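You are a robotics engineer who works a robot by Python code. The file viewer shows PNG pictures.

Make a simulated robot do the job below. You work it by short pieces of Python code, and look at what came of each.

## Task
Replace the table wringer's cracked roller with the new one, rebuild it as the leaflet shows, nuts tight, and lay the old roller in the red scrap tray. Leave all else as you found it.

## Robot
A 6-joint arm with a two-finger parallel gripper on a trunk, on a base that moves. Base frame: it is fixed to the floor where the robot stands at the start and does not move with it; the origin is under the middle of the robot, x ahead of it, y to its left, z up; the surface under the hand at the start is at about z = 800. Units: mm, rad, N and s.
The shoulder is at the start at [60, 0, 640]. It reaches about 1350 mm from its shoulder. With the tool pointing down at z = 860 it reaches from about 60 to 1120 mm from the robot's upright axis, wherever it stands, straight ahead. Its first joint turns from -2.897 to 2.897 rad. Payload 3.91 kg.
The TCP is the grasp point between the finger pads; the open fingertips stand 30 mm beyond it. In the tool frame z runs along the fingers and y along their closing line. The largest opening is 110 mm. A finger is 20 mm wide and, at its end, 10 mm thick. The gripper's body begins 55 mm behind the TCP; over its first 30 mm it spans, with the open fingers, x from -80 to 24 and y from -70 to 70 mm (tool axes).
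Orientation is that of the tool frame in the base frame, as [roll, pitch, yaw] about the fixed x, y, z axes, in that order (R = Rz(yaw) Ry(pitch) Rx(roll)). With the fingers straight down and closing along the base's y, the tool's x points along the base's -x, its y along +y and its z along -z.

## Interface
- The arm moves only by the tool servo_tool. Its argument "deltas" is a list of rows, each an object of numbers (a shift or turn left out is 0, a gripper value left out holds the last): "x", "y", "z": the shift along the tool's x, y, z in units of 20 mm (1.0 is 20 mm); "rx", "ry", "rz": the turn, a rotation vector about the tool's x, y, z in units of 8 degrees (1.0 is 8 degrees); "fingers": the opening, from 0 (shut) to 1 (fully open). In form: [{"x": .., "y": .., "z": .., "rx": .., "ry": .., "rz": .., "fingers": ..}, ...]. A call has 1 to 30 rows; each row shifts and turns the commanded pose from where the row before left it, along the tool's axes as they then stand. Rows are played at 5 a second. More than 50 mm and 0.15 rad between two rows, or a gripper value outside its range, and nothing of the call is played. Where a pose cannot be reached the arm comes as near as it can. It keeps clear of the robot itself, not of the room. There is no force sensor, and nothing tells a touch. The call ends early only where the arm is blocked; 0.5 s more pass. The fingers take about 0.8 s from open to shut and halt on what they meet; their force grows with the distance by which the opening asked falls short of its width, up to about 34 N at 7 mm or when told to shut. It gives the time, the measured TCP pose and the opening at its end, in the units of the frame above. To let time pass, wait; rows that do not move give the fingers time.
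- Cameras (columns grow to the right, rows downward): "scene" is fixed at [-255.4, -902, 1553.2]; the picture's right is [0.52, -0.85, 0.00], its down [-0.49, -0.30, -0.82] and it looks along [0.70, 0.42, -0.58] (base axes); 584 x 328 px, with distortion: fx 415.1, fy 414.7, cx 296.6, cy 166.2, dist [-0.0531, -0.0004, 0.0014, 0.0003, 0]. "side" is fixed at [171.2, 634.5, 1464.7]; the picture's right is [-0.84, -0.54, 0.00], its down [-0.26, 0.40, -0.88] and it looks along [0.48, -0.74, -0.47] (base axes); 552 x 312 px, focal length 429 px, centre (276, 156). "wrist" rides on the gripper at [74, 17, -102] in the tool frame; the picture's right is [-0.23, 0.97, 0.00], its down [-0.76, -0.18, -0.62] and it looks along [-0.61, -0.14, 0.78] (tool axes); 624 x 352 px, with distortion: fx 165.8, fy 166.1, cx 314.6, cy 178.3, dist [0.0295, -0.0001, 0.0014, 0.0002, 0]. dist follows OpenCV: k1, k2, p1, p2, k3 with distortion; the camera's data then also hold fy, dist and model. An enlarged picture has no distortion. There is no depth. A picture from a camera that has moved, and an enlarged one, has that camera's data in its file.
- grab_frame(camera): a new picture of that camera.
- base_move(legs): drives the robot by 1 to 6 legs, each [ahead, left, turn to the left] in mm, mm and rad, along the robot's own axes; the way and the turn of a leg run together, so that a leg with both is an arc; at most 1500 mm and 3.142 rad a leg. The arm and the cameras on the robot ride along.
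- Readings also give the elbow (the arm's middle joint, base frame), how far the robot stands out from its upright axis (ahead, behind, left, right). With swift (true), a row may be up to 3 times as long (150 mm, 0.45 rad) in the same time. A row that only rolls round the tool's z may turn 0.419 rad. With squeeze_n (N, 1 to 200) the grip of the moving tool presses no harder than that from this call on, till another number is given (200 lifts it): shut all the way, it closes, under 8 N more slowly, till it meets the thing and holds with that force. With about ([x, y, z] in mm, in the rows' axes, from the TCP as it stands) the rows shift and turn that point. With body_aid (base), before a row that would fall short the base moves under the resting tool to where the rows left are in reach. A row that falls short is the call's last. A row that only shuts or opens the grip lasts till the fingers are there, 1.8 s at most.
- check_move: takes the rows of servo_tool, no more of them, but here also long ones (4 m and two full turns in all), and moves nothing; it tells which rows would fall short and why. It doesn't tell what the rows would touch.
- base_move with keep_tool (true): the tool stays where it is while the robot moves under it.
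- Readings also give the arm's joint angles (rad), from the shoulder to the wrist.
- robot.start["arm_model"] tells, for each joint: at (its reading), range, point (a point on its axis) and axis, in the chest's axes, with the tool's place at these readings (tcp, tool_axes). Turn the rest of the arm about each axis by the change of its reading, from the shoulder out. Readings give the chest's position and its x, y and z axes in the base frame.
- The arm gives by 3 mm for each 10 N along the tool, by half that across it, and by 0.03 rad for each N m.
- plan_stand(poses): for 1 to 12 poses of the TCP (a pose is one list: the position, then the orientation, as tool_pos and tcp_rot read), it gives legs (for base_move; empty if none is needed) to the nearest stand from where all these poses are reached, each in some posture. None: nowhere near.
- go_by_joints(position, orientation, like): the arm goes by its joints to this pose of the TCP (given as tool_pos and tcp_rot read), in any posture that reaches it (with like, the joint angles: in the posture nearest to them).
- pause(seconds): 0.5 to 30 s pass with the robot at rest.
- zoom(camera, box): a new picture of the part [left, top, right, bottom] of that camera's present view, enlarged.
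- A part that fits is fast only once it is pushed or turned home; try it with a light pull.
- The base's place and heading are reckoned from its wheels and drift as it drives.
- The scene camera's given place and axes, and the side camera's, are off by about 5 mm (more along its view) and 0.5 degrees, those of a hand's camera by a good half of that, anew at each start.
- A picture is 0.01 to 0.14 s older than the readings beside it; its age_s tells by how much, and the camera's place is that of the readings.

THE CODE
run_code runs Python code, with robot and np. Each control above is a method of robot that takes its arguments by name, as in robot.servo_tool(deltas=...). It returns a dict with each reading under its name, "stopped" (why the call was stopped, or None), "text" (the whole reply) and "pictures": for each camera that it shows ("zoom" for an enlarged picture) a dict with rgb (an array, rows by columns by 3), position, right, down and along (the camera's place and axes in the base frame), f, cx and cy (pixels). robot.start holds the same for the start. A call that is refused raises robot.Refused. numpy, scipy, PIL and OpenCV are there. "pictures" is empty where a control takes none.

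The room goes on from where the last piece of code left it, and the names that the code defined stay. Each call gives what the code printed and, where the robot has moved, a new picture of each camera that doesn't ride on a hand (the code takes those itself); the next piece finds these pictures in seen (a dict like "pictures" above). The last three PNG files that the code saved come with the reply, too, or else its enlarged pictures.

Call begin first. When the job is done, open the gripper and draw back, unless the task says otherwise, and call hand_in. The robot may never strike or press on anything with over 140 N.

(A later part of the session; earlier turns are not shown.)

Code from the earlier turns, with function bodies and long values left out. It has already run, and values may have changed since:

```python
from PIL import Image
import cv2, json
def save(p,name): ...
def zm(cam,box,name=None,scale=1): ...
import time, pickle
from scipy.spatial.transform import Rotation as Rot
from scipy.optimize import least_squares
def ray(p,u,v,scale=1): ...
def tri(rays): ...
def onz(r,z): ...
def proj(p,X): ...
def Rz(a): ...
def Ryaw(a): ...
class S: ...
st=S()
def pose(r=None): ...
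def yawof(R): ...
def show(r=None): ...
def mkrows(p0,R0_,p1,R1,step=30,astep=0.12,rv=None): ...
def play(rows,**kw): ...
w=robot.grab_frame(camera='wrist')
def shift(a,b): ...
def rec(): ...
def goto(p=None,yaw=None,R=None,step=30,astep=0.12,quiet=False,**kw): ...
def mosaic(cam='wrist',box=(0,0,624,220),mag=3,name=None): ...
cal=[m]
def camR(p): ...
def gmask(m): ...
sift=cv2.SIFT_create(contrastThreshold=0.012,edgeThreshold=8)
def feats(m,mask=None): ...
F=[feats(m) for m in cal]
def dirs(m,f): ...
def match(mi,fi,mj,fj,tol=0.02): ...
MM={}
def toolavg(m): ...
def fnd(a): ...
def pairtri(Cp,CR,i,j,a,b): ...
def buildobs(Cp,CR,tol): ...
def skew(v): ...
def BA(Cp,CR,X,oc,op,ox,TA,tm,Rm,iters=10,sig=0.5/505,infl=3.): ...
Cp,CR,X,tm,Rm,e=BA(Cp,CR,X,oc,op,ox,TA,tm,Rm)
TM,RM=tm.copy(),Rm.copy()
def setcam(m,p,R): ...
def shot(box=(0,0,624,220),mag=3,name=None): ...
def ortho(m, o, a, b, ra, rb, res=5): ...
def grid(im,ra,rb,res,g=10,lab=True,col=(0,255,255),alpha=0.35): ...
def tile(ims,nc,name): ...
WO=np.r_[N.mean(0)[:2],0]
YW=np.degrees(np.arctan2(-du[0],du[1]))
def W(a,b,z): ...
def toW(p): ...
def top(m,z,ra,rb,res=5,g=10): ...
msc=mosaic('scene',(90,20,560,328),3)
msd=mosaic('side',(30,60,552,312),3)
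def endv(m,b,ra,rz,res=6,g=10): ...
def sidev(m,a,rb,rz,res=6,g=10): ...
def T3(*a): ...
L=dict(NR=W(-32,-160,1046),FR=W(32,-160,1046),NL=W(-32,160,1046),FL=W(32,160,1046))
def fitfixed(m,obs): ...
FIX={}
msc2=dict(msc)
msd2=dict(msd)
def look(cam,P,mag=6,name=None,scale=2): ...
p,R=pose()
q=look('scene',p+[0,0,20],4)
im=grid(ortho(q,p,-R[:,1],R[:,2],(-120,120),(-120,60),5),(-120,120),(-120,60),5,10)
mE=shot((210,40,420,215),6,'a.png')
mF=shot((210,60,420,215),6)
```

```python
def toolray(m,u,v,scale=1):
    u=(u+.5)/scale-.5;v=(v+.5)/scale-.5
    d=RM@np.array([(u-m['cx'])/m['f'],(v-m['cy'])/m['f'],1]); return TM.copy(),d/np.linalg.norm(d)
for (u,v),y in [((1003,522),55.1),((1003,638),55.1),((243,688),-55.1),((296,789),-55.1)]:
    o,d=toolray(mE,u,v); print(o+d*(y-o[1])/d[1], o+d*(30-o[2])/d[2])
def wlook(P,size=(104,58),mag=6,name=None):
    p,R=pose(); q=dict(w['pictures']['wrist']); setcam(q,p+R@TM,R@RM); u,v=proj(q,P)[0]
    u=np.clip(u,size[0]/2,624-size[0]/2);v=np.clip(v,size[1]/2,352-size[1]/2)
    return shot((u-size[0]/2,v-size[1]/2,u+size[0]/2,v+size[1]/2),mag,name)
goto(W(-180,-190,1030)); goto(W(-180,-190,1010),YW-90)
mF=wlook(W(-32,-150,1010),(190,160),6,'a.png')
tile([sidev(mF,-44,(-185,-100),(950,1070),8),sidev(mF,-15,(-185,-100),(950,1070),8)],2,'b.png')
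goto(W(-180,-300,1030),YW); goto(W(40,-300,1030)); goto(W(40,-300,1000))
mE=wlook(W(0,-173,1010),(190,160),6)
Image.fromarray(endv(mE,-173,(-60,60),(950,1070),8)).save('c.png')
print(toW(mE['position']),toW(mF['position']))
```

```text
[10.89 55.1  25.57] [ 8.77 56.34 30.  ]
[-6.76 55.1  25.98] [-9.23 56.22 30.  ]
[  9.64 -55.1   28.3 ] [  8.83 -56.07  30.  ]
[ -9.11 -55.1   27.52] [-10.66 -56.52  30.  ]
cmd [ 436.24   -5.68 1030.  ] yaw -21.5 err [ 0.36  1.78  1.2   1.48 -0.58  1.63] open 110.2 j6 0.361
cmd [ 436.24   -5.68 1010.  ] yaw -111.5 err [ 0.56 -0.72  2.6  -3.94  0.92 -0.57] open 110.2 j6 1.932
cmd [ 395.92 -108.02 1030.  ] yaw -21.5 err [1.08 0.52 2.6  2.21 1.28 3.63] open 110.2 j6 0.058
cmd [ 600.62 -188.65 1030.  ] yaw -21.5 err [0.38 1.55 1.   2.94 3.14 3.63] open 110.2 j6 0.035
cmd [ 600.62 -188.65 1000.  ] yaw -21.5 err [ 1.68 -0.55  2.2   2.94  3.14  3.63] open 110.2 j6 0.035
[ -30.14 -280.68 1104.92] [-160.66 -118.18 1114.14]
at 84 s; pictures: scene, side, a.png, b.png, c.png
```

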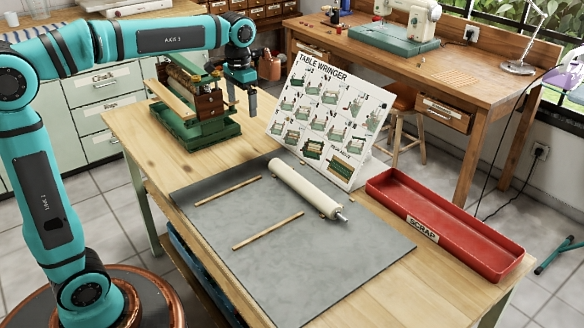

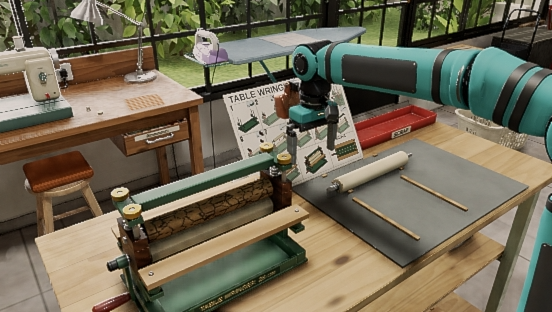

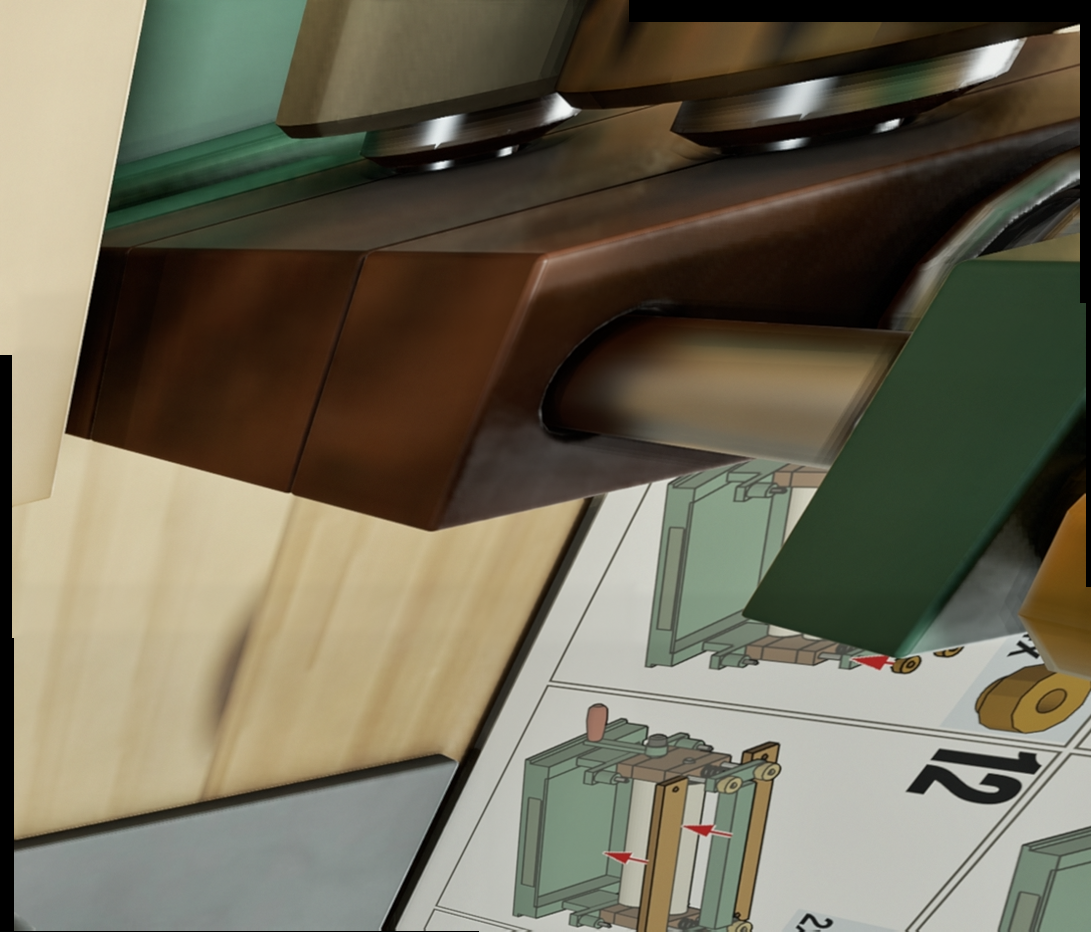

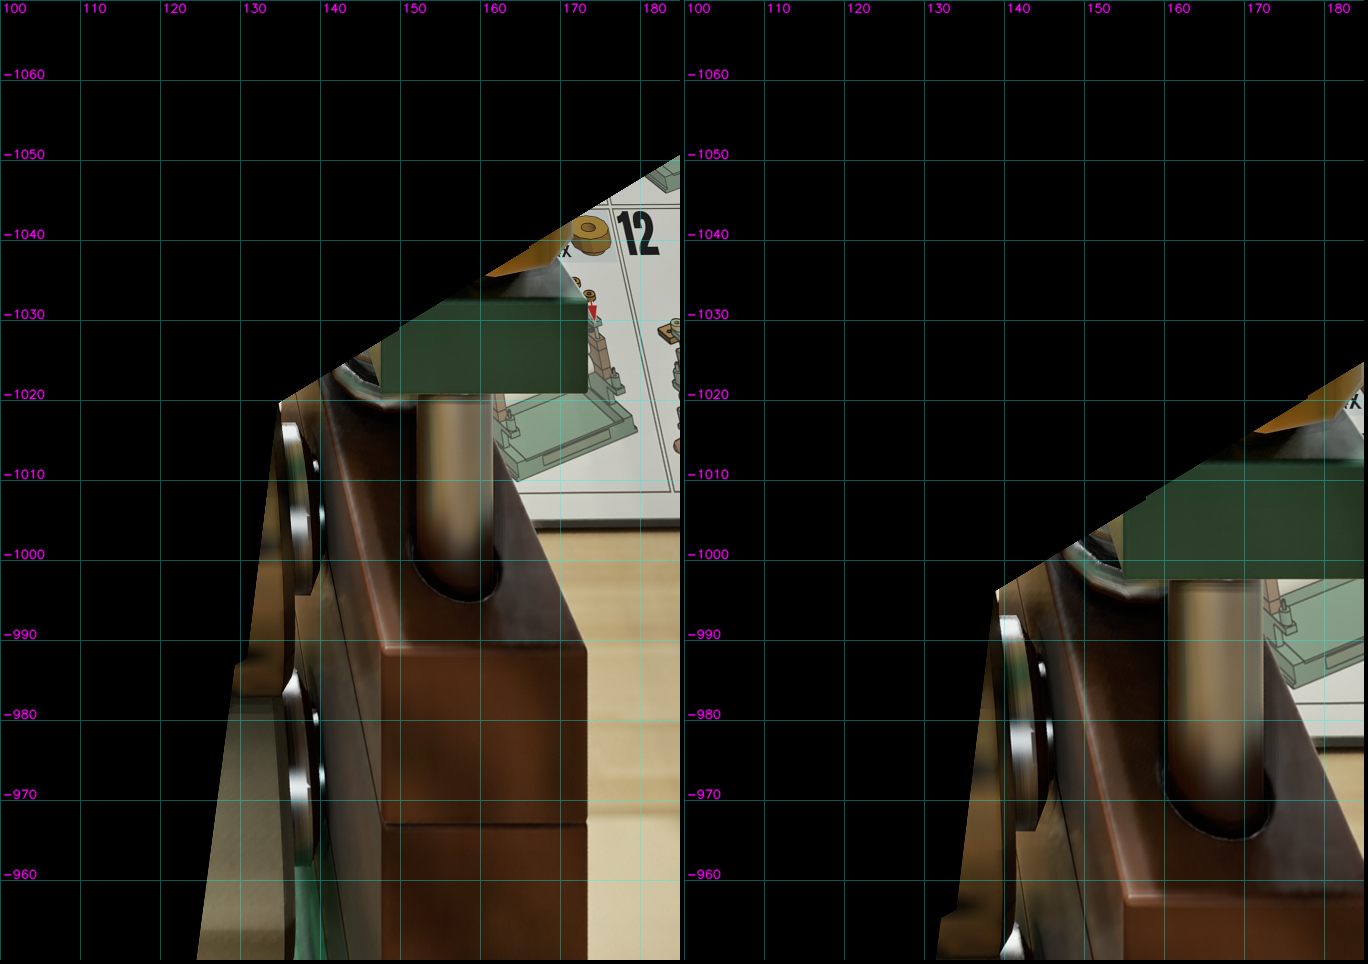

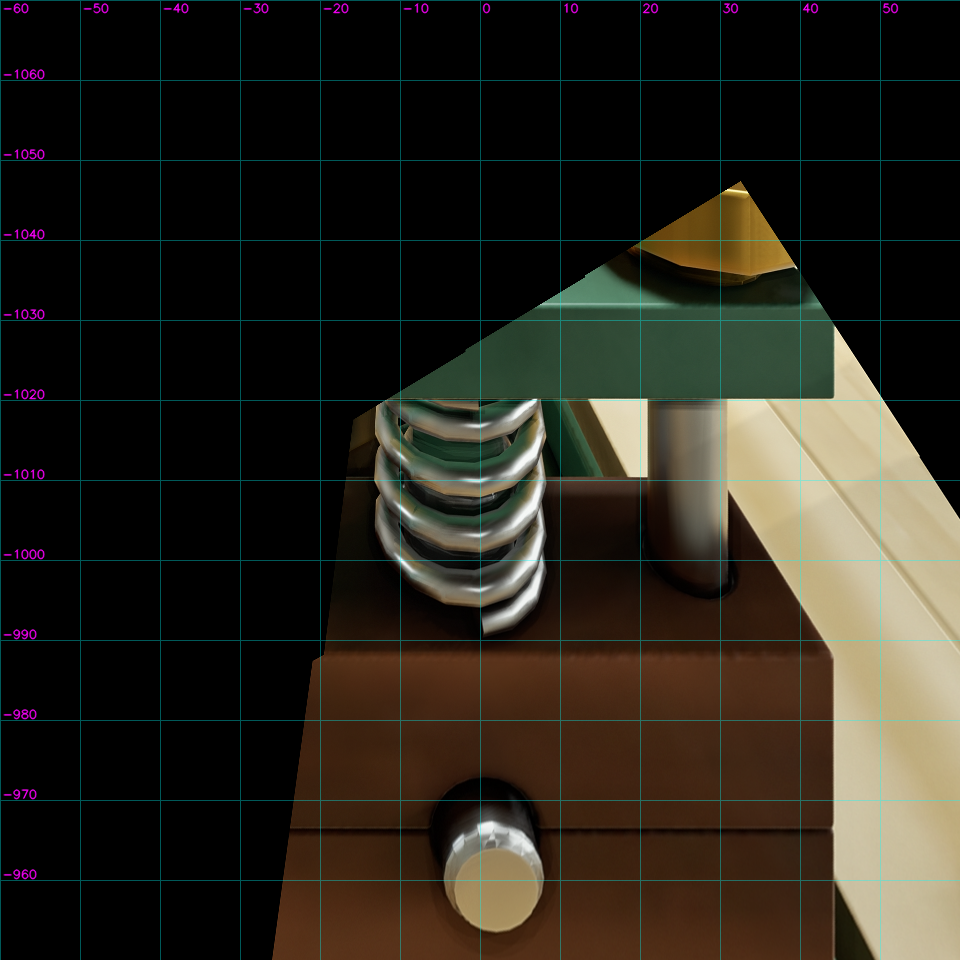

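```python
goto(W(40,-300,1130))
qs=look('side',W(-16,-140,1020),6); ql=look('side',W(-16,150,1020),6); qc=look('scene',W(0,-160,1020),6)
tile([sidev(qs,-16,(-180,-110),(1000,1060),8),sidev(cal[0],-16,(-180,-110),(1000,1060),8),sidev(ql,-16,(110,180),(1000,1060),8),sidev(ql,-32,(110,180),(1000,1060),8)],2,'a.png')
tile([top(cal[i],1040,(-50,50),(-180,-120),6) for i in [1,3,4,14,15,17]],3,'b.png')
```

```text
cmd [ 600.62 -188.65 1130.  ] yaw -21.5 err [ 0.58 -0.55 -0.4   2.21  1.28  3.63] open 110.2 j6 0.035
at 86 s; pictures: scene, side, a.png, b.png
```

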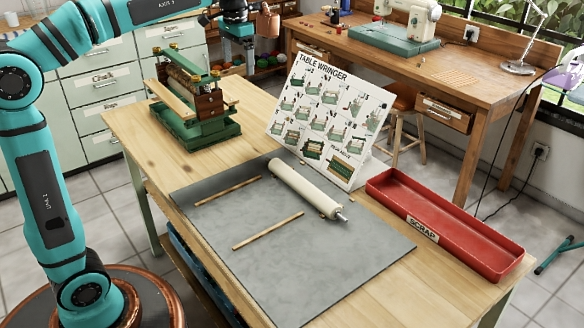

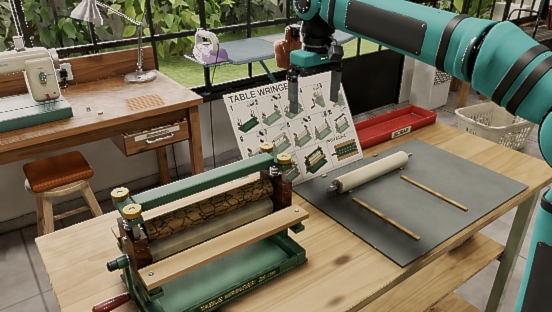

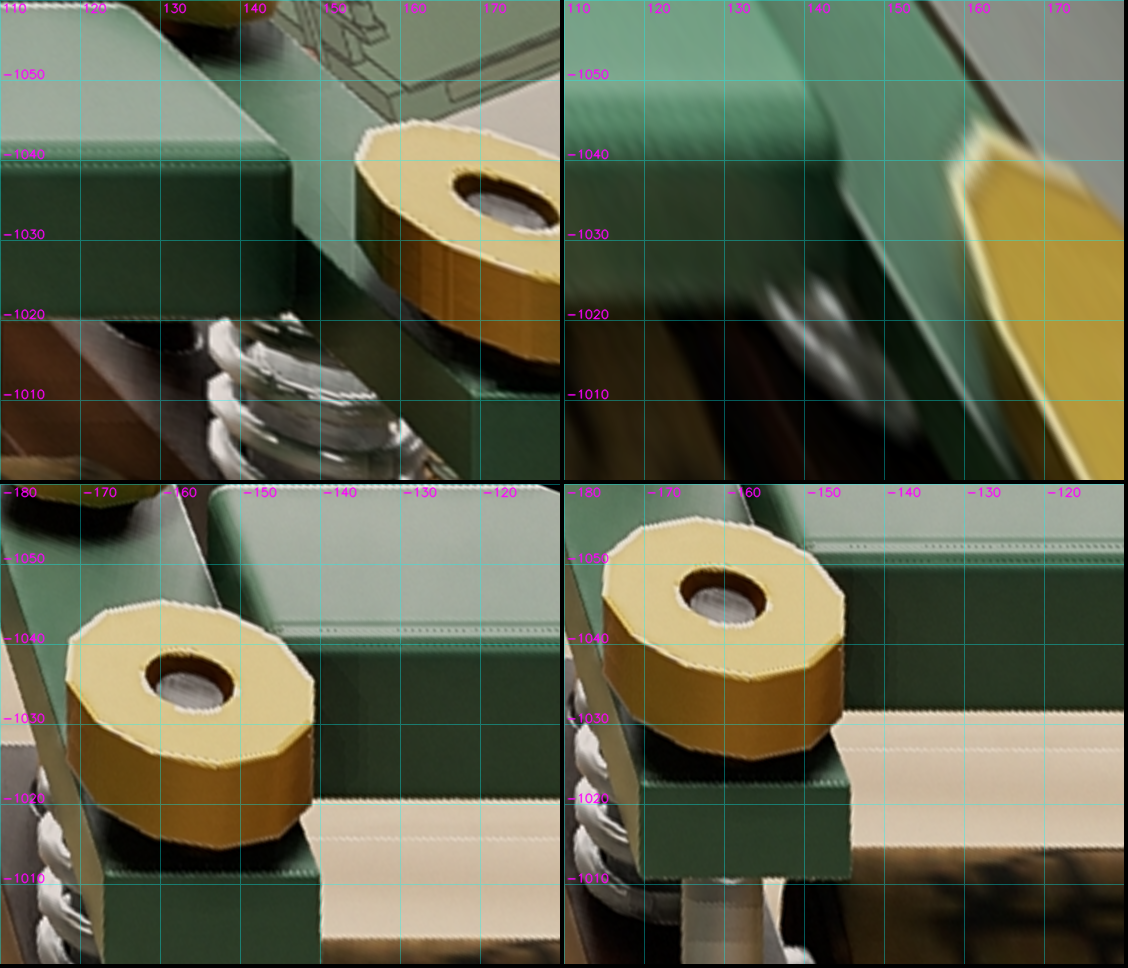

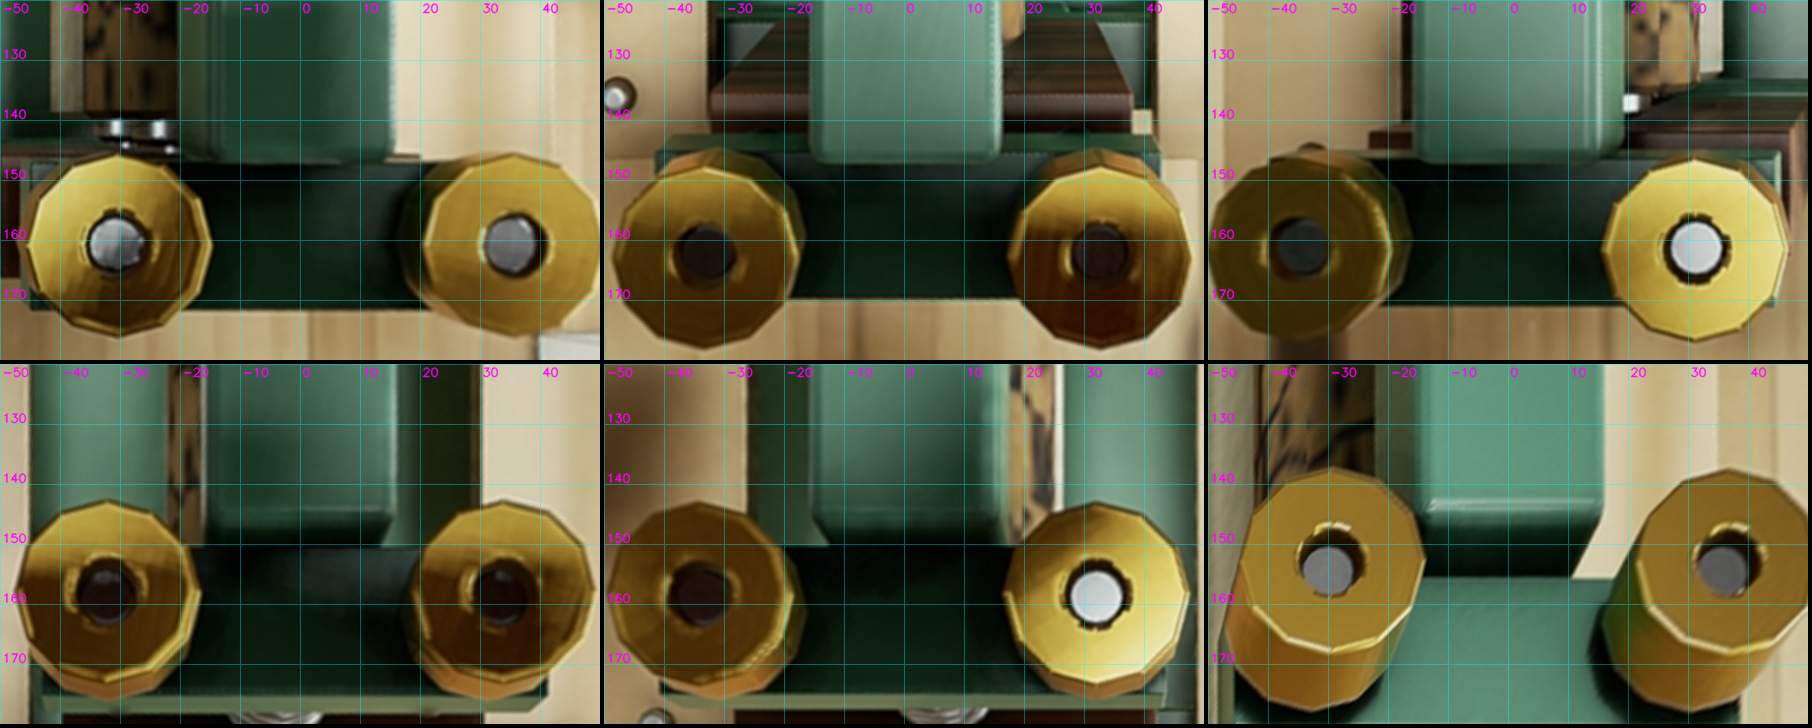

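```python
st.bp=np.array([1.0,0.3,1.3]); st.br=np.array([0.,0.001,0.001]); st.tp=st.p+st.bp; st.ty=st.yaw-YW; st.tilt=np.zeros(3)
def Rt(y,tilt=np.zeros(3)): return Rot.from_rotvec(tilt).as_matrix()@Ryaw(YW+y)
def rowfor(p0,Ra,p1,Rb):
    d=Ra.T@(p1-p0)/20; r=np.degrees(Rot.from_matrix(Ra.T@Rb).as_rotvec())/8
    return dict(x=float(d[0]),y=float(d[1]),z=float(d[2]),rx=float(r[0]),ry=float(r[1]),rz=float(r[2]))
def mv(p=None,y=None,step=30,astep=0.12,tilt=None,quiet=True,ease=False,**kw):
    """p: target in wringer frame (a,b,z); y: yaw relative to the wringer, degrees; bias-corrected"""
    tp=st.tp.copy() if p is None else W(*p); ty=st.ty if y is None else y; tl=st.tilt if tilt is None else np.array(tilt,float)
    pc=tp-st.bp; Rc=Rot.from_rotvec(-st.br).as_matrix()@Rt(ty,tl)
    E0=Rot.from_matrix(st.R@Ryaw(YW+st.ty).T).as_rotvec(); E1=Rot.from_matrix(Rc@Ryaw(YW+ty).T).as_rotvec()
    k=1.6 if ease else 1
    n=int(max(1,np.ceil(k*np.linalg.norm(pc-st.p)/step-1e-6),np.ceil(k*(abs(np.radians(ty-st.ty))+np.linalg.norm(E1-E0))/astep-1e-6)))
    rows=[];pp,RR=st.p,st.R
    for i in range(1,n+1):
        s=i/n
        if ease: s=(1-np.cos(np.pi*s))/2
        p1=st.p+(pc-st.p)*s; R1=Rot.from_rotvec(E0+(E1-E0)*s).as_matrix()@Ryaw(YW+st.ty+(ty-st.ty)*s)
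        rows.append(rowfor(pp,RR,p1,R1)); pp,RR=p1,R1
    r=play(rows,**kw)
    if r['stopped']:
        p_,R_=pose(); st.tp=p_; st.p,st.R=p_.copy(),R_; y_=yawof(R_)-YW; st.ty=y_+360*np.round((st.ty-y_)/360); show(); raise RuntimeError('stopped')
    st.p,st.R,st.tp,st.ty,st.tilt=pc,Rc,tp,ty,tl
    if not quiet: rep()
    return r
def err(T=None):
    p,R=T or pose(); return p-st.tp,Rot.from_matrix(R@Rt(st.ty,st.tilt).T).as_rotvec()
def rep(tag='',T=None):
    e,r=err(T); print(tag,'tgt',toW(st.tp),'y %.1f'%st.ty,'err',e@Rz(YW),'mrad',r@Rz(YW)*1000,'open',st.last['opening'],'j6',st.last['joint angles'][-1])
def meas():
    m=robot.grab_frame(camera='wrist')['pictures']['wrist']; m['tool']=pose(); return toolavg(m)
def fine(p=None,y=None,n=2,gain=0.7,**kw):
    mv(p,y,**kw)
    for i in range(n):
        e,r=err(meas()); st.bp=st.bp+gain*e; st.br=st.br+0.6*r; mv()
    rep('fine',meas())
def grip(mm,sq=None,wait=1):
    kw={} if sq is None else dict(squeeze_n=sq)
    r=play([dict(fingers=float(mm/110))]+[dict(z=0)]*wait,**kw); return r['opening']
def circ(c,r,n=24,a0=0): 
    t=np.radians(a0+np.arange(n+1)*360/n); return np.array([W(c[0]+r*np.cos(x),c[1]+r*np.sin(x),c[2]) for x in t])
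def overlay(m,polys,name=None,scale=1,col=(255,0,255)):
    im=m['rgb'].copy()
    if scale!=1: im=cv2.resize(im,None,fx=scale,fy=scale,interpolation=cv2.INTER_CUBIC)
    for P in polys:
        uv=(proj(m,P)+.5)*scale-.5; cv2.polylines(im,[np.round(uv*16).astype(np.int32)],False,col,1,cv2.LINE_AA,4)
    if name: Image.fromarray(im).save(name)
    return im
NUT=dict(NR=(-32,-160),FR=(32,-160),NL=(-32,160),FL=(32,160))
mv((-32,-160,1120),15); print(grip(42))
fine((-32,-160,1085),15)
m=wlook(W(-32,-160,1046),(104,100))
overlay(m,[circ((-32,-160,1046.5),15,12),circ((-32,-160,1046.5),5.5),circ((32,-160,1046.5),15,12)],'a.png',1.5)
```

```text
42.0
fine tgt [ -32. -160. 1085.] y 15.0 err [0.25 0.34 0.61] mrad [ 0.49 -0.23  1.42] open 42.0 j6 0.052
at 91 s; pictures: scene, side, a.png
```

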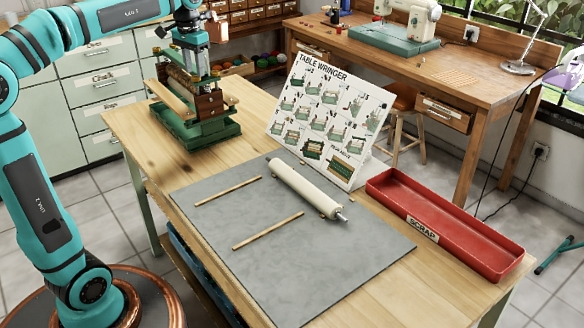

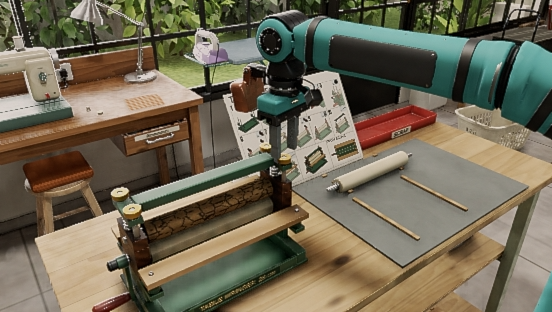

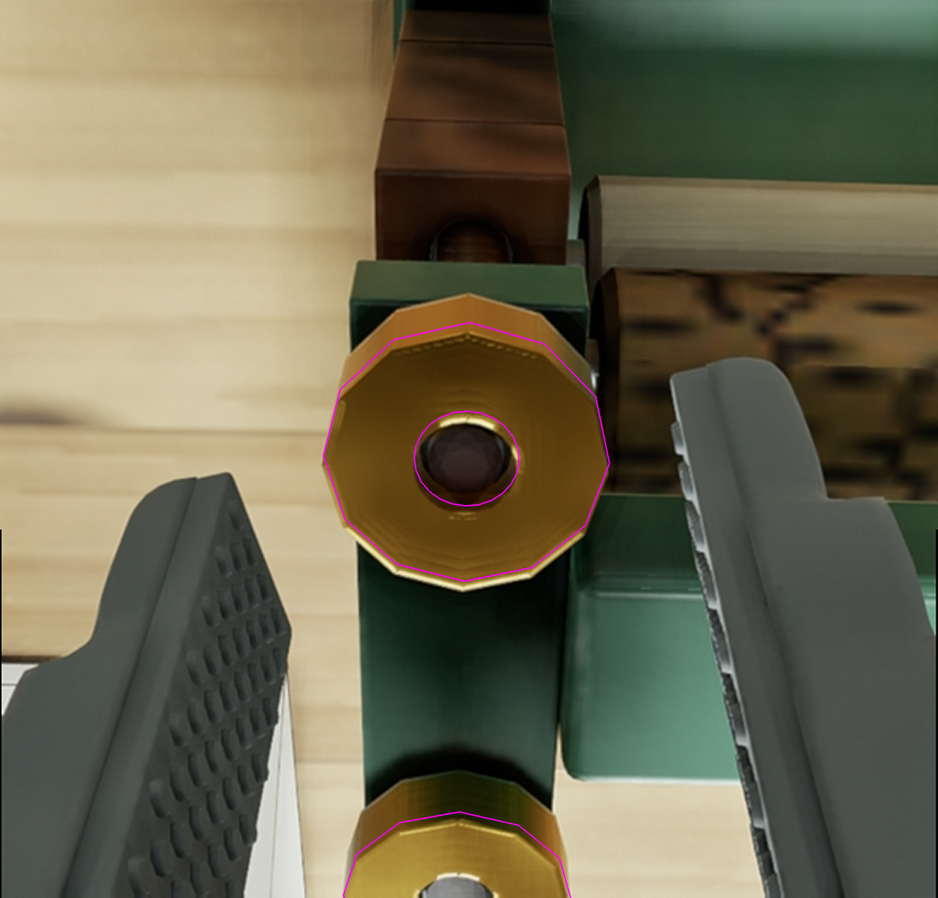

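```python
from scipy.spatial import cKDTree
MP=[];MD=[]
acc={}
for (i,j),(a,b) in MM.items():
    if len(a)==0: continue
    P,e,s,t=pairtri(Cp,CR,i,j,a,b)
    ok=(e<0.0012)&(s>80)&(t>80)&(P[:,2]>-30)&(P[:,2]<1120)&(s<2500)
    for k in np.where(ok)[0]:
        acc.setdefault((i,a[k]),[]).append((j,b[k])); acc.setdefault((j,b[k]),[]).append((i,a[k]))
def rayf(i,a):
    d=CR[i]@np.r_[F[i]['xy'][a],1]; return Cp[i],d/np.linalg.norm(d)
for (i,a),l in acc.items():
    if len(l)<2: continue
    rs=[rayf(i,a)]+[rayf(*x) for x in l]; P,e=tri(rs); dist=np.linalg.norm(P-Cp[i])
    ang=max(np.linalg.norm(np.cross(rs[0][1],r[1])) for r in rs)
    q=toW(P)
    if max(e)/dist>0.0012 or ang<0.12: continue
    if abs(q[0])<60 and abs(q[1])<200 and q[2]>945: continue
    MP.append(P);MD.append(F[i]['de'][a])
MP=np.array(MP);MD=np.array(MD);print(MP.shape)
def feats2(m,mask):
    K=np.array([[m['f'],0,m['cx']],[0,m['f'],m['cy']],[0,0,1]]); Rc=camR(m)
    Rv=np.array([[0,-1,0],[-1,0,0],[0,0,-1.]]).T
    # canvas aligned with the camera's own heading, to keep it small
    r=Rc[:,0].copy(); r[2]=0; r/=np.linalg.norm(r); Rv=np.stack([r,np.cross([0,0,-1.],r),[0,0,-1.]],1)
    fv=480;Kv=np.array([[fv,0,850],[0,fv,120],[0,0,1.]]);H=Kv@Rv.T@Rc@np.linalg.inv(K)
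    g=cv2.cvtColor(m['rgb'],cv2.COLOR_RGB2GRAY)
    gv=cv2.warpPerspective(g,H,(1700,800),flags=cv2.INTER_CUBIC); mv_=cv2.warpPerspective(mask,H,(1700,800),flags=cv2.INTER_NEAREST)
    kp,de=sift.detectAndCompute(gv,cv2.erode(mv_,np.ones((7,7),np.uint8)))
    pts=np.array([k.pt for k in kp])-0.25
    uv=cv2.perspectiveTransform(pts[None],np.linalg.inv(H))[0]
    return uv,np.sqrt(de/de.sum(1,keepdims=True))
def loc(m=None,verbose=True):
    if m is None: m=shot()
    mask=np.full(m['rgb'].shape[:2],255,np.uint8);mask[:10]=0;mask[-8:]=0;mask[:,:12]=0;mask[:,-12:]=0
    uv,de=feats2(m,mask)
    vis=np.where((MP-m['position'])@m['along']>50)[0]; pu=proj(m,MP[vis])
    tr=cKDTree(pu); nb=tr.query_ball_point(uv,7)
    I=[];J=[]
    for i,l in enumerate(nb):
        if not l: continue
        s=MD[vis[l]]@de[i]; k=s.argmax()
        if s[k]>0.91: I.append(i);J.append(vis[l[k]])
    P=MP[J];U=uv[I]; p0,R0_=m['T']
    def f(x):
        R=Rot.from_rotvec(x[3:]/1000).as_matrix()@R0_; q=dict(f=m['f'],cx=m['cx'],cy=m['cy']);setcam(q,p0+x[:3]+R@TM,R@RM)
        return (proj(q,P)-U)
    x=np.zeros(6)
    for sg in [3,1.5,.8,.5,.4,.4]:
        wgt=1/np.sqrt(1+(np.linalg.norm(f(x),axis=1)/sg)**2)
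        s=least_squares(lambda x:np.r_[(f(x)*wgt[:,None]).ravel()/max(sg,0.8),x[:3]/.6,x[3:]/1.2],x);x=s.x
    e=np.linalg.norm(f(x),axis=1); sd=np.sqrt(np.diag(np.linalg.inv(s.jac.T@s.jac)))
    R=Rot.from_rotvec(x[3:]/1000).as_matrix()@R0_; p=p0+x[:3]; m['T']=(p,R); setcam(m,p+R@TM,R@RM)
    if verbose: print('loc n',len(e),'inl',(e<1).sum(),'med %.2f'%np.median(e),'corr',x[:3]@Rz(YW),x[3:]@Rz(YW),'sd',sd[:3])
    return m
def usepose(m,src):
    p,R=src['T']; m['T']=(p,R); setcam(m,p+R@TM,R@RM); return m
t0=time.time(); ml=loc(); print(time.time()-t0); rep('loc',ml['T'])
usepose(m,ml)
overlay(m,[circ((-32,-160,1046.5),15,12),circ((-32,-160,1046.5),5.5),circ((32,-160,1046.5),15,12)],'a.png',1.5)
```

```text
(3798, 3)
loc n 235 inl 189 med 0.37 corr [-0.47  0.14 -0.24] [-0.46  0.15 -0.7 ] sd [0.2  0.17 0.16]
10.059799432754517
loc tgt [ -32. -160. 1085.] y 15.0 err [-0.22  0.48  0.37] mrad [ 0.03 -0.09  0.72] open 42.0 j6 0.052
at 91 s; pictures: a.png
```

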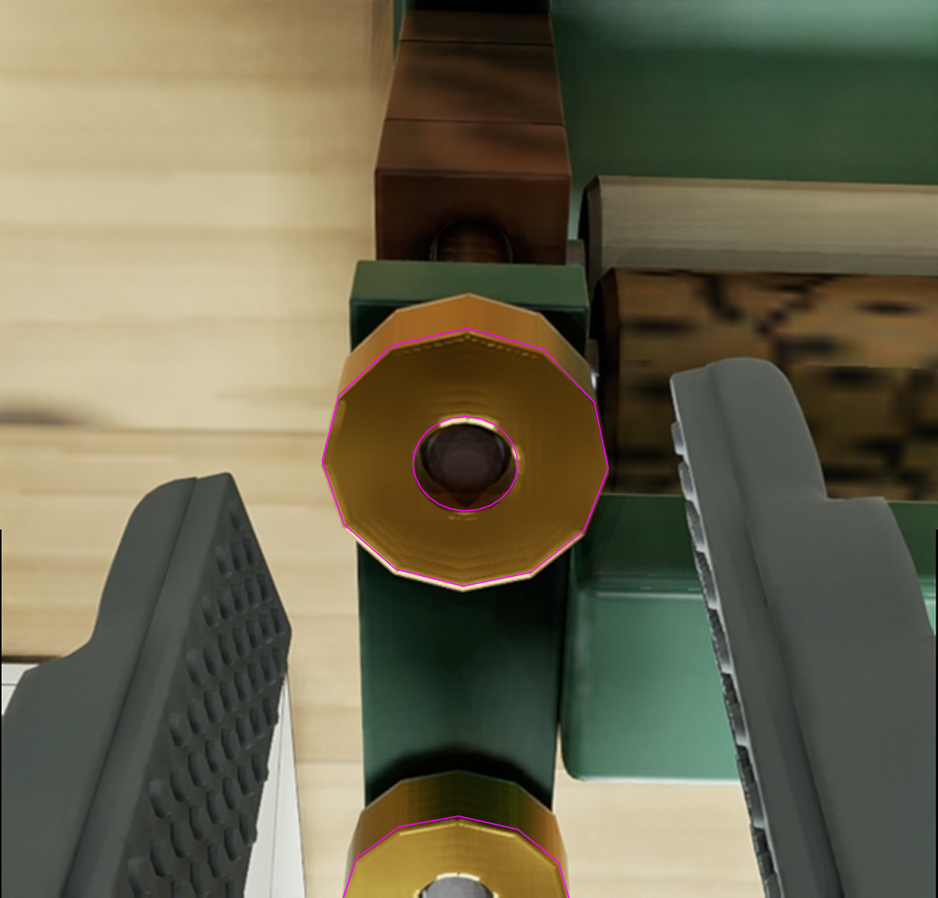

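```python
fine((-32,-160,1067.5),15,n=1,step=10)
print('grip',grip(0,wait=2)); rep()
HB=(262,105,366,200)
def hand(name=None,box=HB): return shot(box,6,name)
m0=hand()
mv(None,50,astep=0.08); rep(); m1=hand()
mv(None,85,astep=0.08); rep(); m2=hand()
tile([m0['rgb'],m1['rgb'],m2['rgb']],3,'a.png')
look('scene',W(-32,-160,1040),6,'b.png');
```

```text
fine tgt [ -32.  -160.  1067.5] y 15.0 err [-0.87  0.18 -0.24] mrad [ 0.03 -0.32  0.94] open 42.0 j6 0.052
grip 27.8
 tgt [ -32.  -160.  1067.5] y 15.0 err [-0.23  0.23 -0.4 ] mrad [-1.09  1.78  2.84] open 27.8 j6 0.051
 tgt [ -32.  -160.  1067.5] y 50.0 err [ 0.27  0.32 -0.3 ] mrad [-3.32  0.71  0.16] open 27.3 j6 -0.559
 tgt [ -32.  -160.  1067.5] y 85.0 err [-0.8 -1.6 -0.9] mrad [-6.03 -0.06 -2.71] open 27.3 j6 -1.164
at 98 s; pictures: scene, side, a.png, b.png
```

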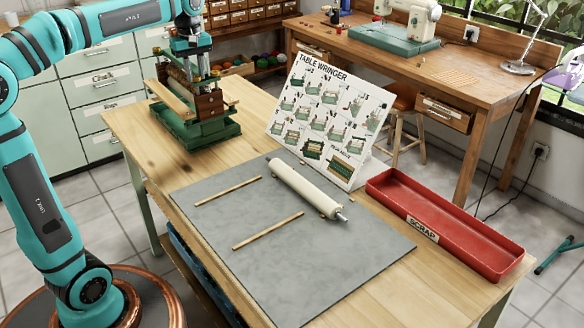

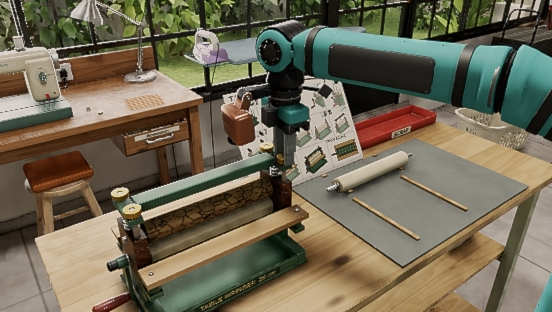

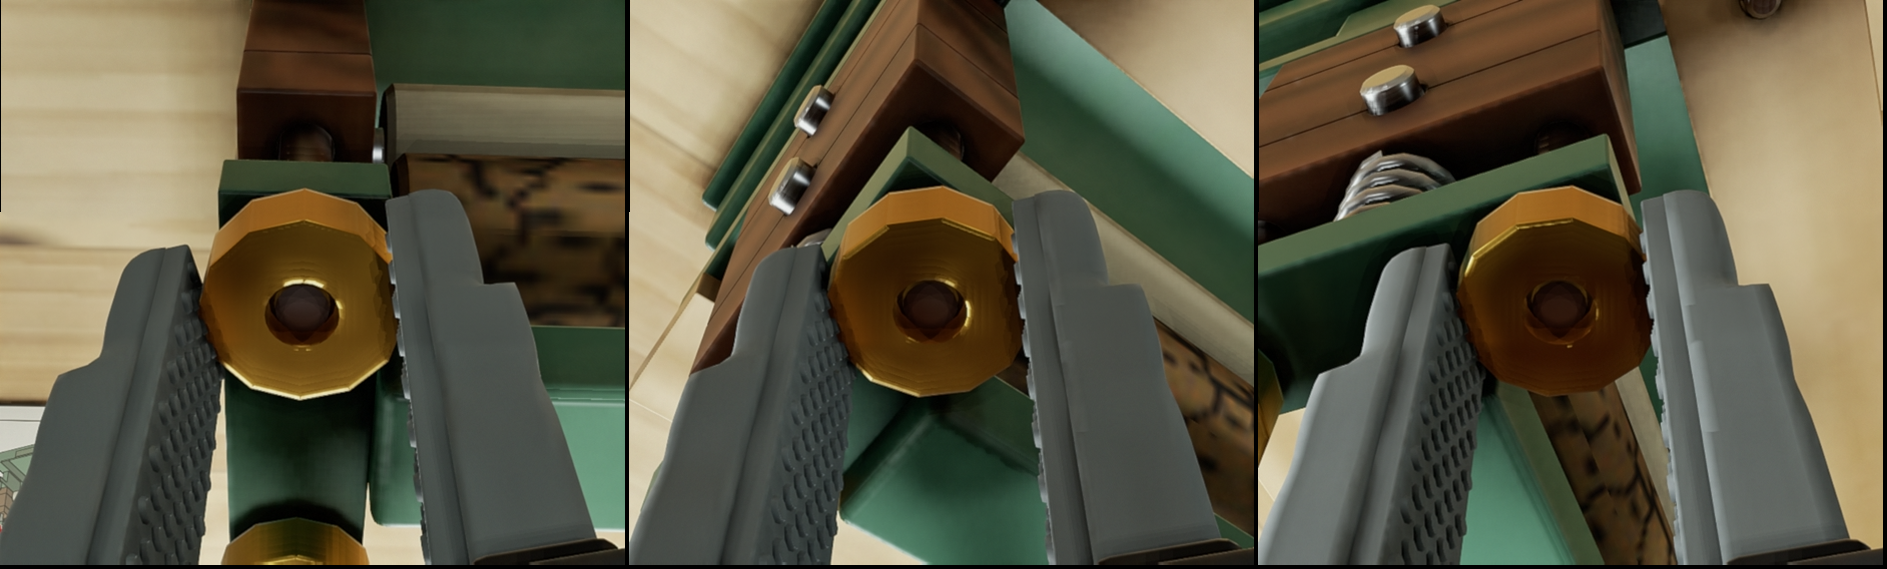

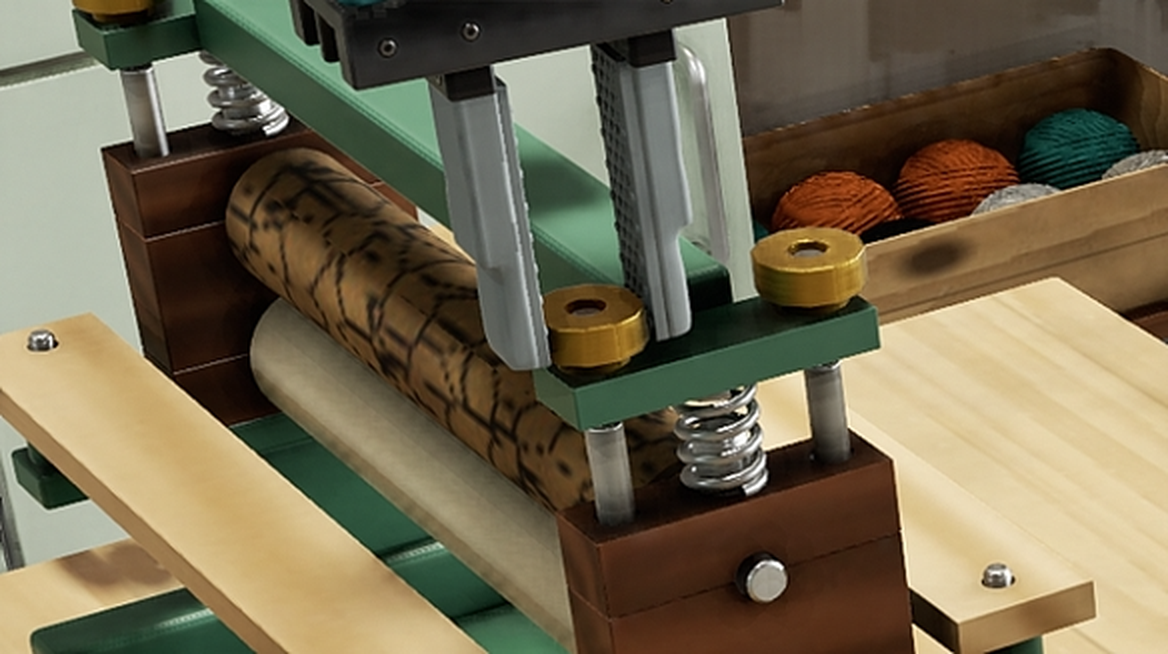

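```python
from scipy.ndimage import map_coordinates, gaussian_filter
from scipy.optimize import minimize
def gradimg(m,s):
    im=m['rgb'].astype(np.float32); im=np.sqrt(im+8)*16
    g=cv2.GaussianBlur(im,(0,0),s)
    return cv2.Sobel(g,cv2.CV_32F,1,0,ksize=3)/8,cv2.Sobel(g,cv2.CV_32F,0,1,ksize=3)/8
def edgescore(G,uvA,uvB,n=8,cap=12):
    t=(np.arange(n)+.5)/n; P=uvA[:,None]+(uvB-uvA)[:,None]*t[None,:,None]; d=uvB-uvA; d=d/np.linalg.norm(d,axis=1,keepdims=True)
    mx=P[...,0].astype(np.float32);my=P[...,1].astype(np.float32)
    gx=cv2.remap(G[0],mx,my,cv2.INTER_LINEAR);gy=cv2.remap(G[1],mx,my,cv2.INTER_LINEAR)
    g=np.linalg.norm(gx*d[:,1,None,None]-gy*d[:,0,None,None],axis=2)
    return np.tanh(g/cap).mean()
def nutedges(x,m):
    a,b,z,an=x; t=np.radians(an+np.arange(13)*30); Rw=Rz(YW)
    V=np.c_[a+15*np.cos(t),b+15*np.sin(t),np.full(13,z-0.2)]@Rw.T+WO; Vb=V-[0,0,9.6]
    mid=(V[1:]+V[:-1])/2; nrm=mid-W(a,b,z); nrm[:,2]=0; vis=((m['position']-mid)*nrm).sum(1)>0
    A=np.r_[V[:-1],Vb[:-1][vis],V[:-1][vis&np.roll(vis,1)]];B=np.r_[V[1:],Vb[1:][vis],Vb[:-1][vis&np.roll(vis,1)]]
    return A,B
def fitnut(m,c,fix=None,rng=2.0,zr=(0,)):
    # c=(a,b,z) guess. fix='ab' keeps a,b loosely; fix='z' keeps z
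    def sc(x,G,cap):
        A,B=nutedges(x,m); pen=0
        if fix=='ab': pen=0.004*((x[0]-c[0])**2+(x[1]-c[1])**2)
        if fix=='z': pen=0.1*(x[2]-c[2])**2
        return -edgescore(G,proj(m,A),proj(m,B),cap=cap)+pen
    G=gradimg(m,3); cands=[]
    for da in np.arange(-rng,rng+.1,1):
        for db in np.arange(-rng,rng+.1,1):
            for dz in zr:
                for an in range(0,30,6): 
                    x=np.array([c[0]+da,c[1]+db,c[2]+dz,an]);cands.append((sc(x,G,6),x))
    cands.sort(key=lambda t:t[0]); G2=gradimg(m,1.2); best=None
    for _,x in cands[:4]:
        for GG,cap,s in((G,6,.6),(G2,12,.25)):
            r=minimize(sc,x,args=(GG,cap),method='Nelder-Mead',options=dict(initial_simplex=np.vstack([x,x+np.diag([s,s,s,s*5])]),xatol=.02,fatol=1e-4));x=r.x
        if best is None or r.fun<best[0]: best=(r.fun,x)
    x=best[1];x[3]%=30
    return x,-best[0]
def nutov(m,x):
    A,B=nutedges(x,m); return overlay(m,[np.array([a,b]) for a,b in zip(A,B)])
for mm in (m,m0,m1,m2): print(fitnut(mm,(-32,-160,1046.5),'ab',1))
ims=[]
def stroke(c,z,y0,y1,dz,op=38):
    grip(op); mv((c[0],c[1],z),y0,astep=0.15); o0=grip(0,wait=1); e0=err()[0]@Rz(YW)
    mv((c[0],c[1],z+dz),y1,astep=0.1); e1,r1=err()
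    print('stroke z %.1f'%z,y0,y1,'open',o0,st.last['opening'],'err',e0,e1@Rz(YW),'yawerr %.1f'%(r1[2]*1000))
for k in range(3):
    stroke(NUT['NR'],1068+k*0.7,0,90,0.7)
    mm=hand(); x,s=fitnut(mm,(-32,-160,1048+k),'ab',1,(-1,0,1)); print(x,s); ims.append(nutov(mm,x))
tile(ims,3,'a.png'); look('scene',W(-32,-160,1040),6,'b.png');
```

```text
(array([ -32.25, -159.88, 1048.14,   28.53]), np.float64(0.8205891664085089))
(array([ -32.12, -159.98, 1047.68,   26.34]), np.float64(0.6988593823203213))
(array([ -31.56, -160.43, 1047.52,   29.74]), np.float64(0.652964224563612))
(array([ -32.22, -161.1 , 1047.37,    5.39]), np.float64(0.6875625484020784))
stroke z 1068.0 0 90 open 26.9 26.9 err [-1.26 -0.17 -0.8 ] [ 0.28 -1.61 -0.8 ] yawerr -3.0
[ -31.83 -160.38 1047.67    5.51] 0.6995912149435913
stroke z 1068.7 0 90 open 27.2 27.2 err [-1.26  0.37 -0.8 ] [-0.02 -0.33  0.1 ] yawerr -6.0
[ -31.64 -159.69 1048.02    5.66] 0.6966656487659167
stroke z 1069.4 0 90 open 27.2 27.2 err [-0.41 -1.23 -1.6 ] [-0.07 -0.99 -2.6 ] yawerr -6.0
[ -32.01 -160.22 1049.04    5.42] 0.6948708231041008
at 122 s; pictures: scene, side, a.png, b.png
```

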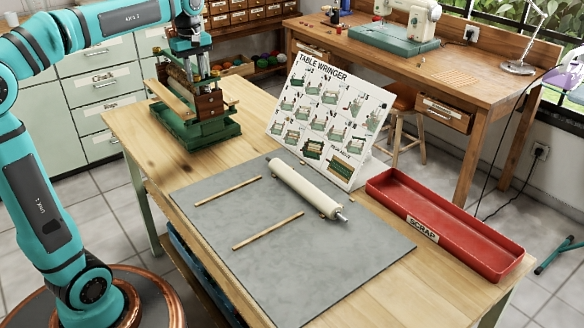

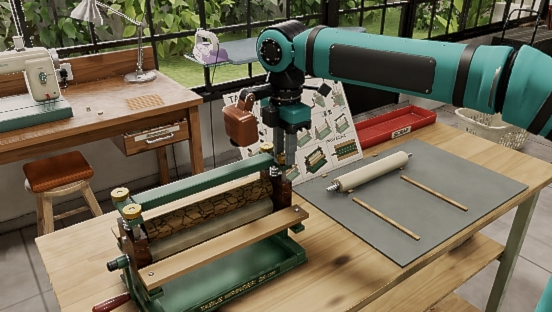

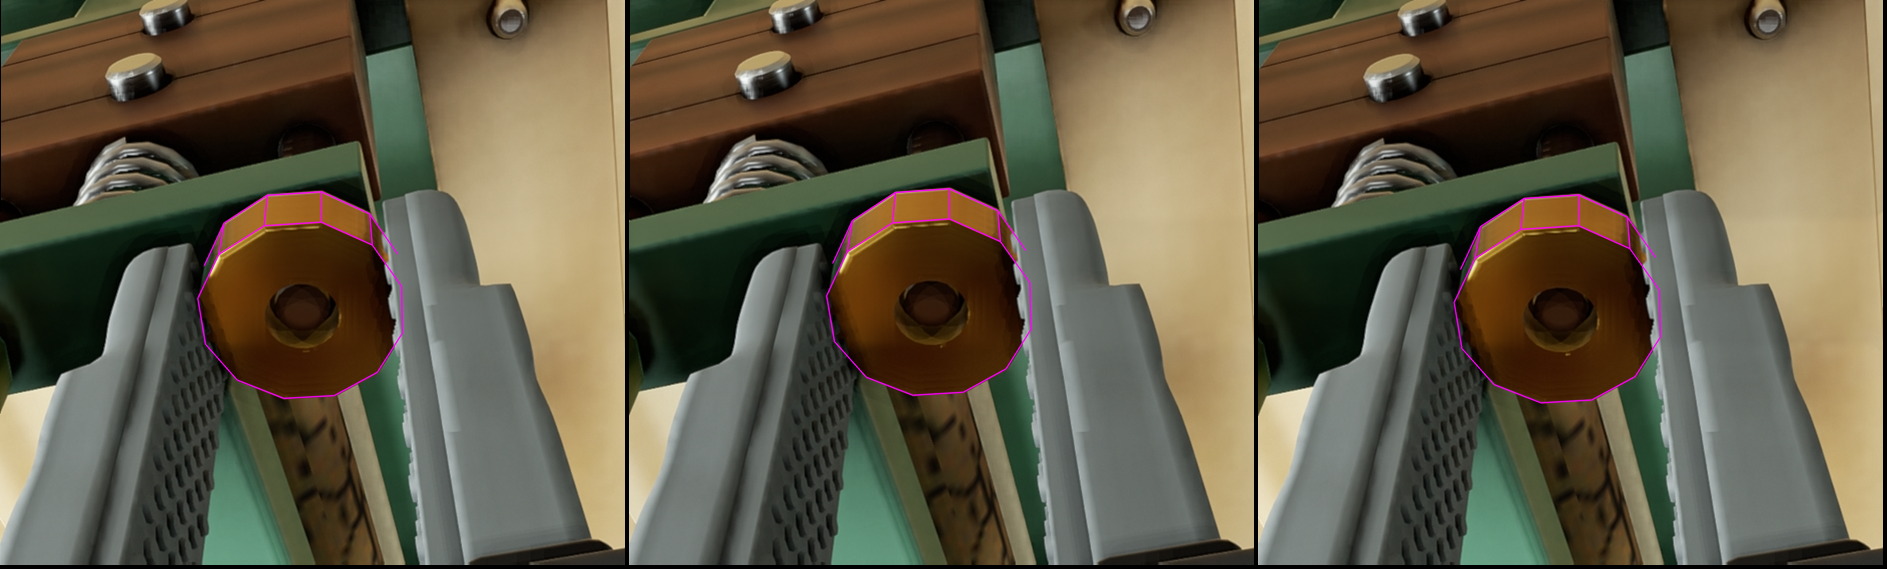

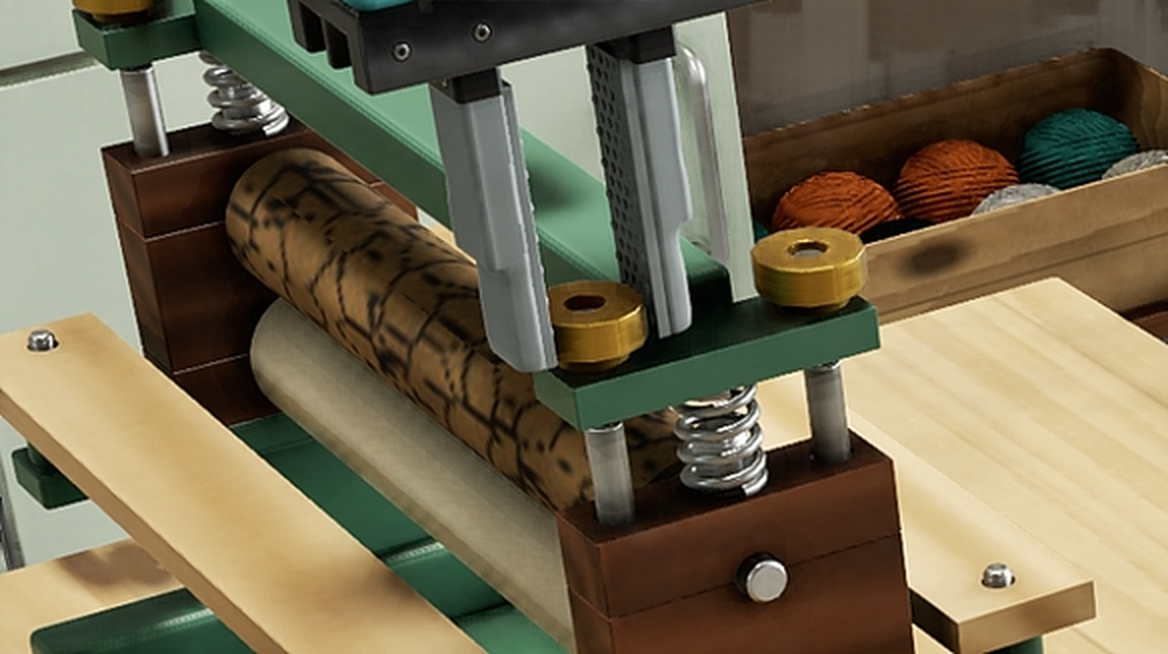

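```python
def pulltest(d=4):
    q=toW(st.tp); z0=st.last['tool_pos'][2]
    mv(q+[0,0,d]); z1=st.last['tool_pos'][2]
    free=(z1-z0)>0.62*d
    if not free: mv(q)
    return free,round(z1-z0,1)
z=1069.0; tot=62+270
mv((-32,-160,z))
f=pulltest(); print(f)
for k in range(6):
    if f[0]: break
    stroke(NUT['NR'],z,0,90,0.375); z+=0.375; tot+=90
    f=pulltest(); print(tot,f)
mm=hand('a.png'); print(fitnut(mm,(-32,-160,1050),'ab',1,(-2,0,2,4))); look('scene',W(-32,-160,1040),6,'b.png');
```

```text
(False, 0.0)
stroke z 1069.0 0 90 open 27.1 27.1 err [-1.15 -0.45 -3.2 ] [-0.46 -0.29 -3.67] yawerr -3.0
422 (False, 0.0)
stroke z 1069.4 0 90 open 27.1 27.1 err [ 0.45 -0.14 -3.17] [-0.09 -1.22 -1.95] yawerr -4.0
512 (False, 0.0)
stroke z 1069.8 0 90 open 27.2 27.2 err [-0.75 -1.47 -2.85] [-0.5  -0.73 -3.33] yawerr -6.0
602 (False, 0.0)
stroke z 1070.1 0 90 open 27.2 27.2 err [-0.17 -1.03 -3.12] [ 0.85 -1.17 -3.  ] yawerr -4.0
692 (False, 0.0)
stroke z 1070.5 0 90 open 26.8 26.8 err [-2.1  -1.04 -4.  ] [ 0.56 -0.42 -4.38] yawerr -3.0
782 (False, 0.0)
stroke z 1070.9 0 90 open 27.2 27.2 err [ 0.06  0.03 -3.78] [-0.   -1.72 -5.95] yawerr -7.0
872 (False, 0.1)
(array([ -31.95, -160.56, 1050.31,    7.48]), np.float64(0.7066752583689081))
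at 178 s; pictures: scene, side, a.png, b.png
```

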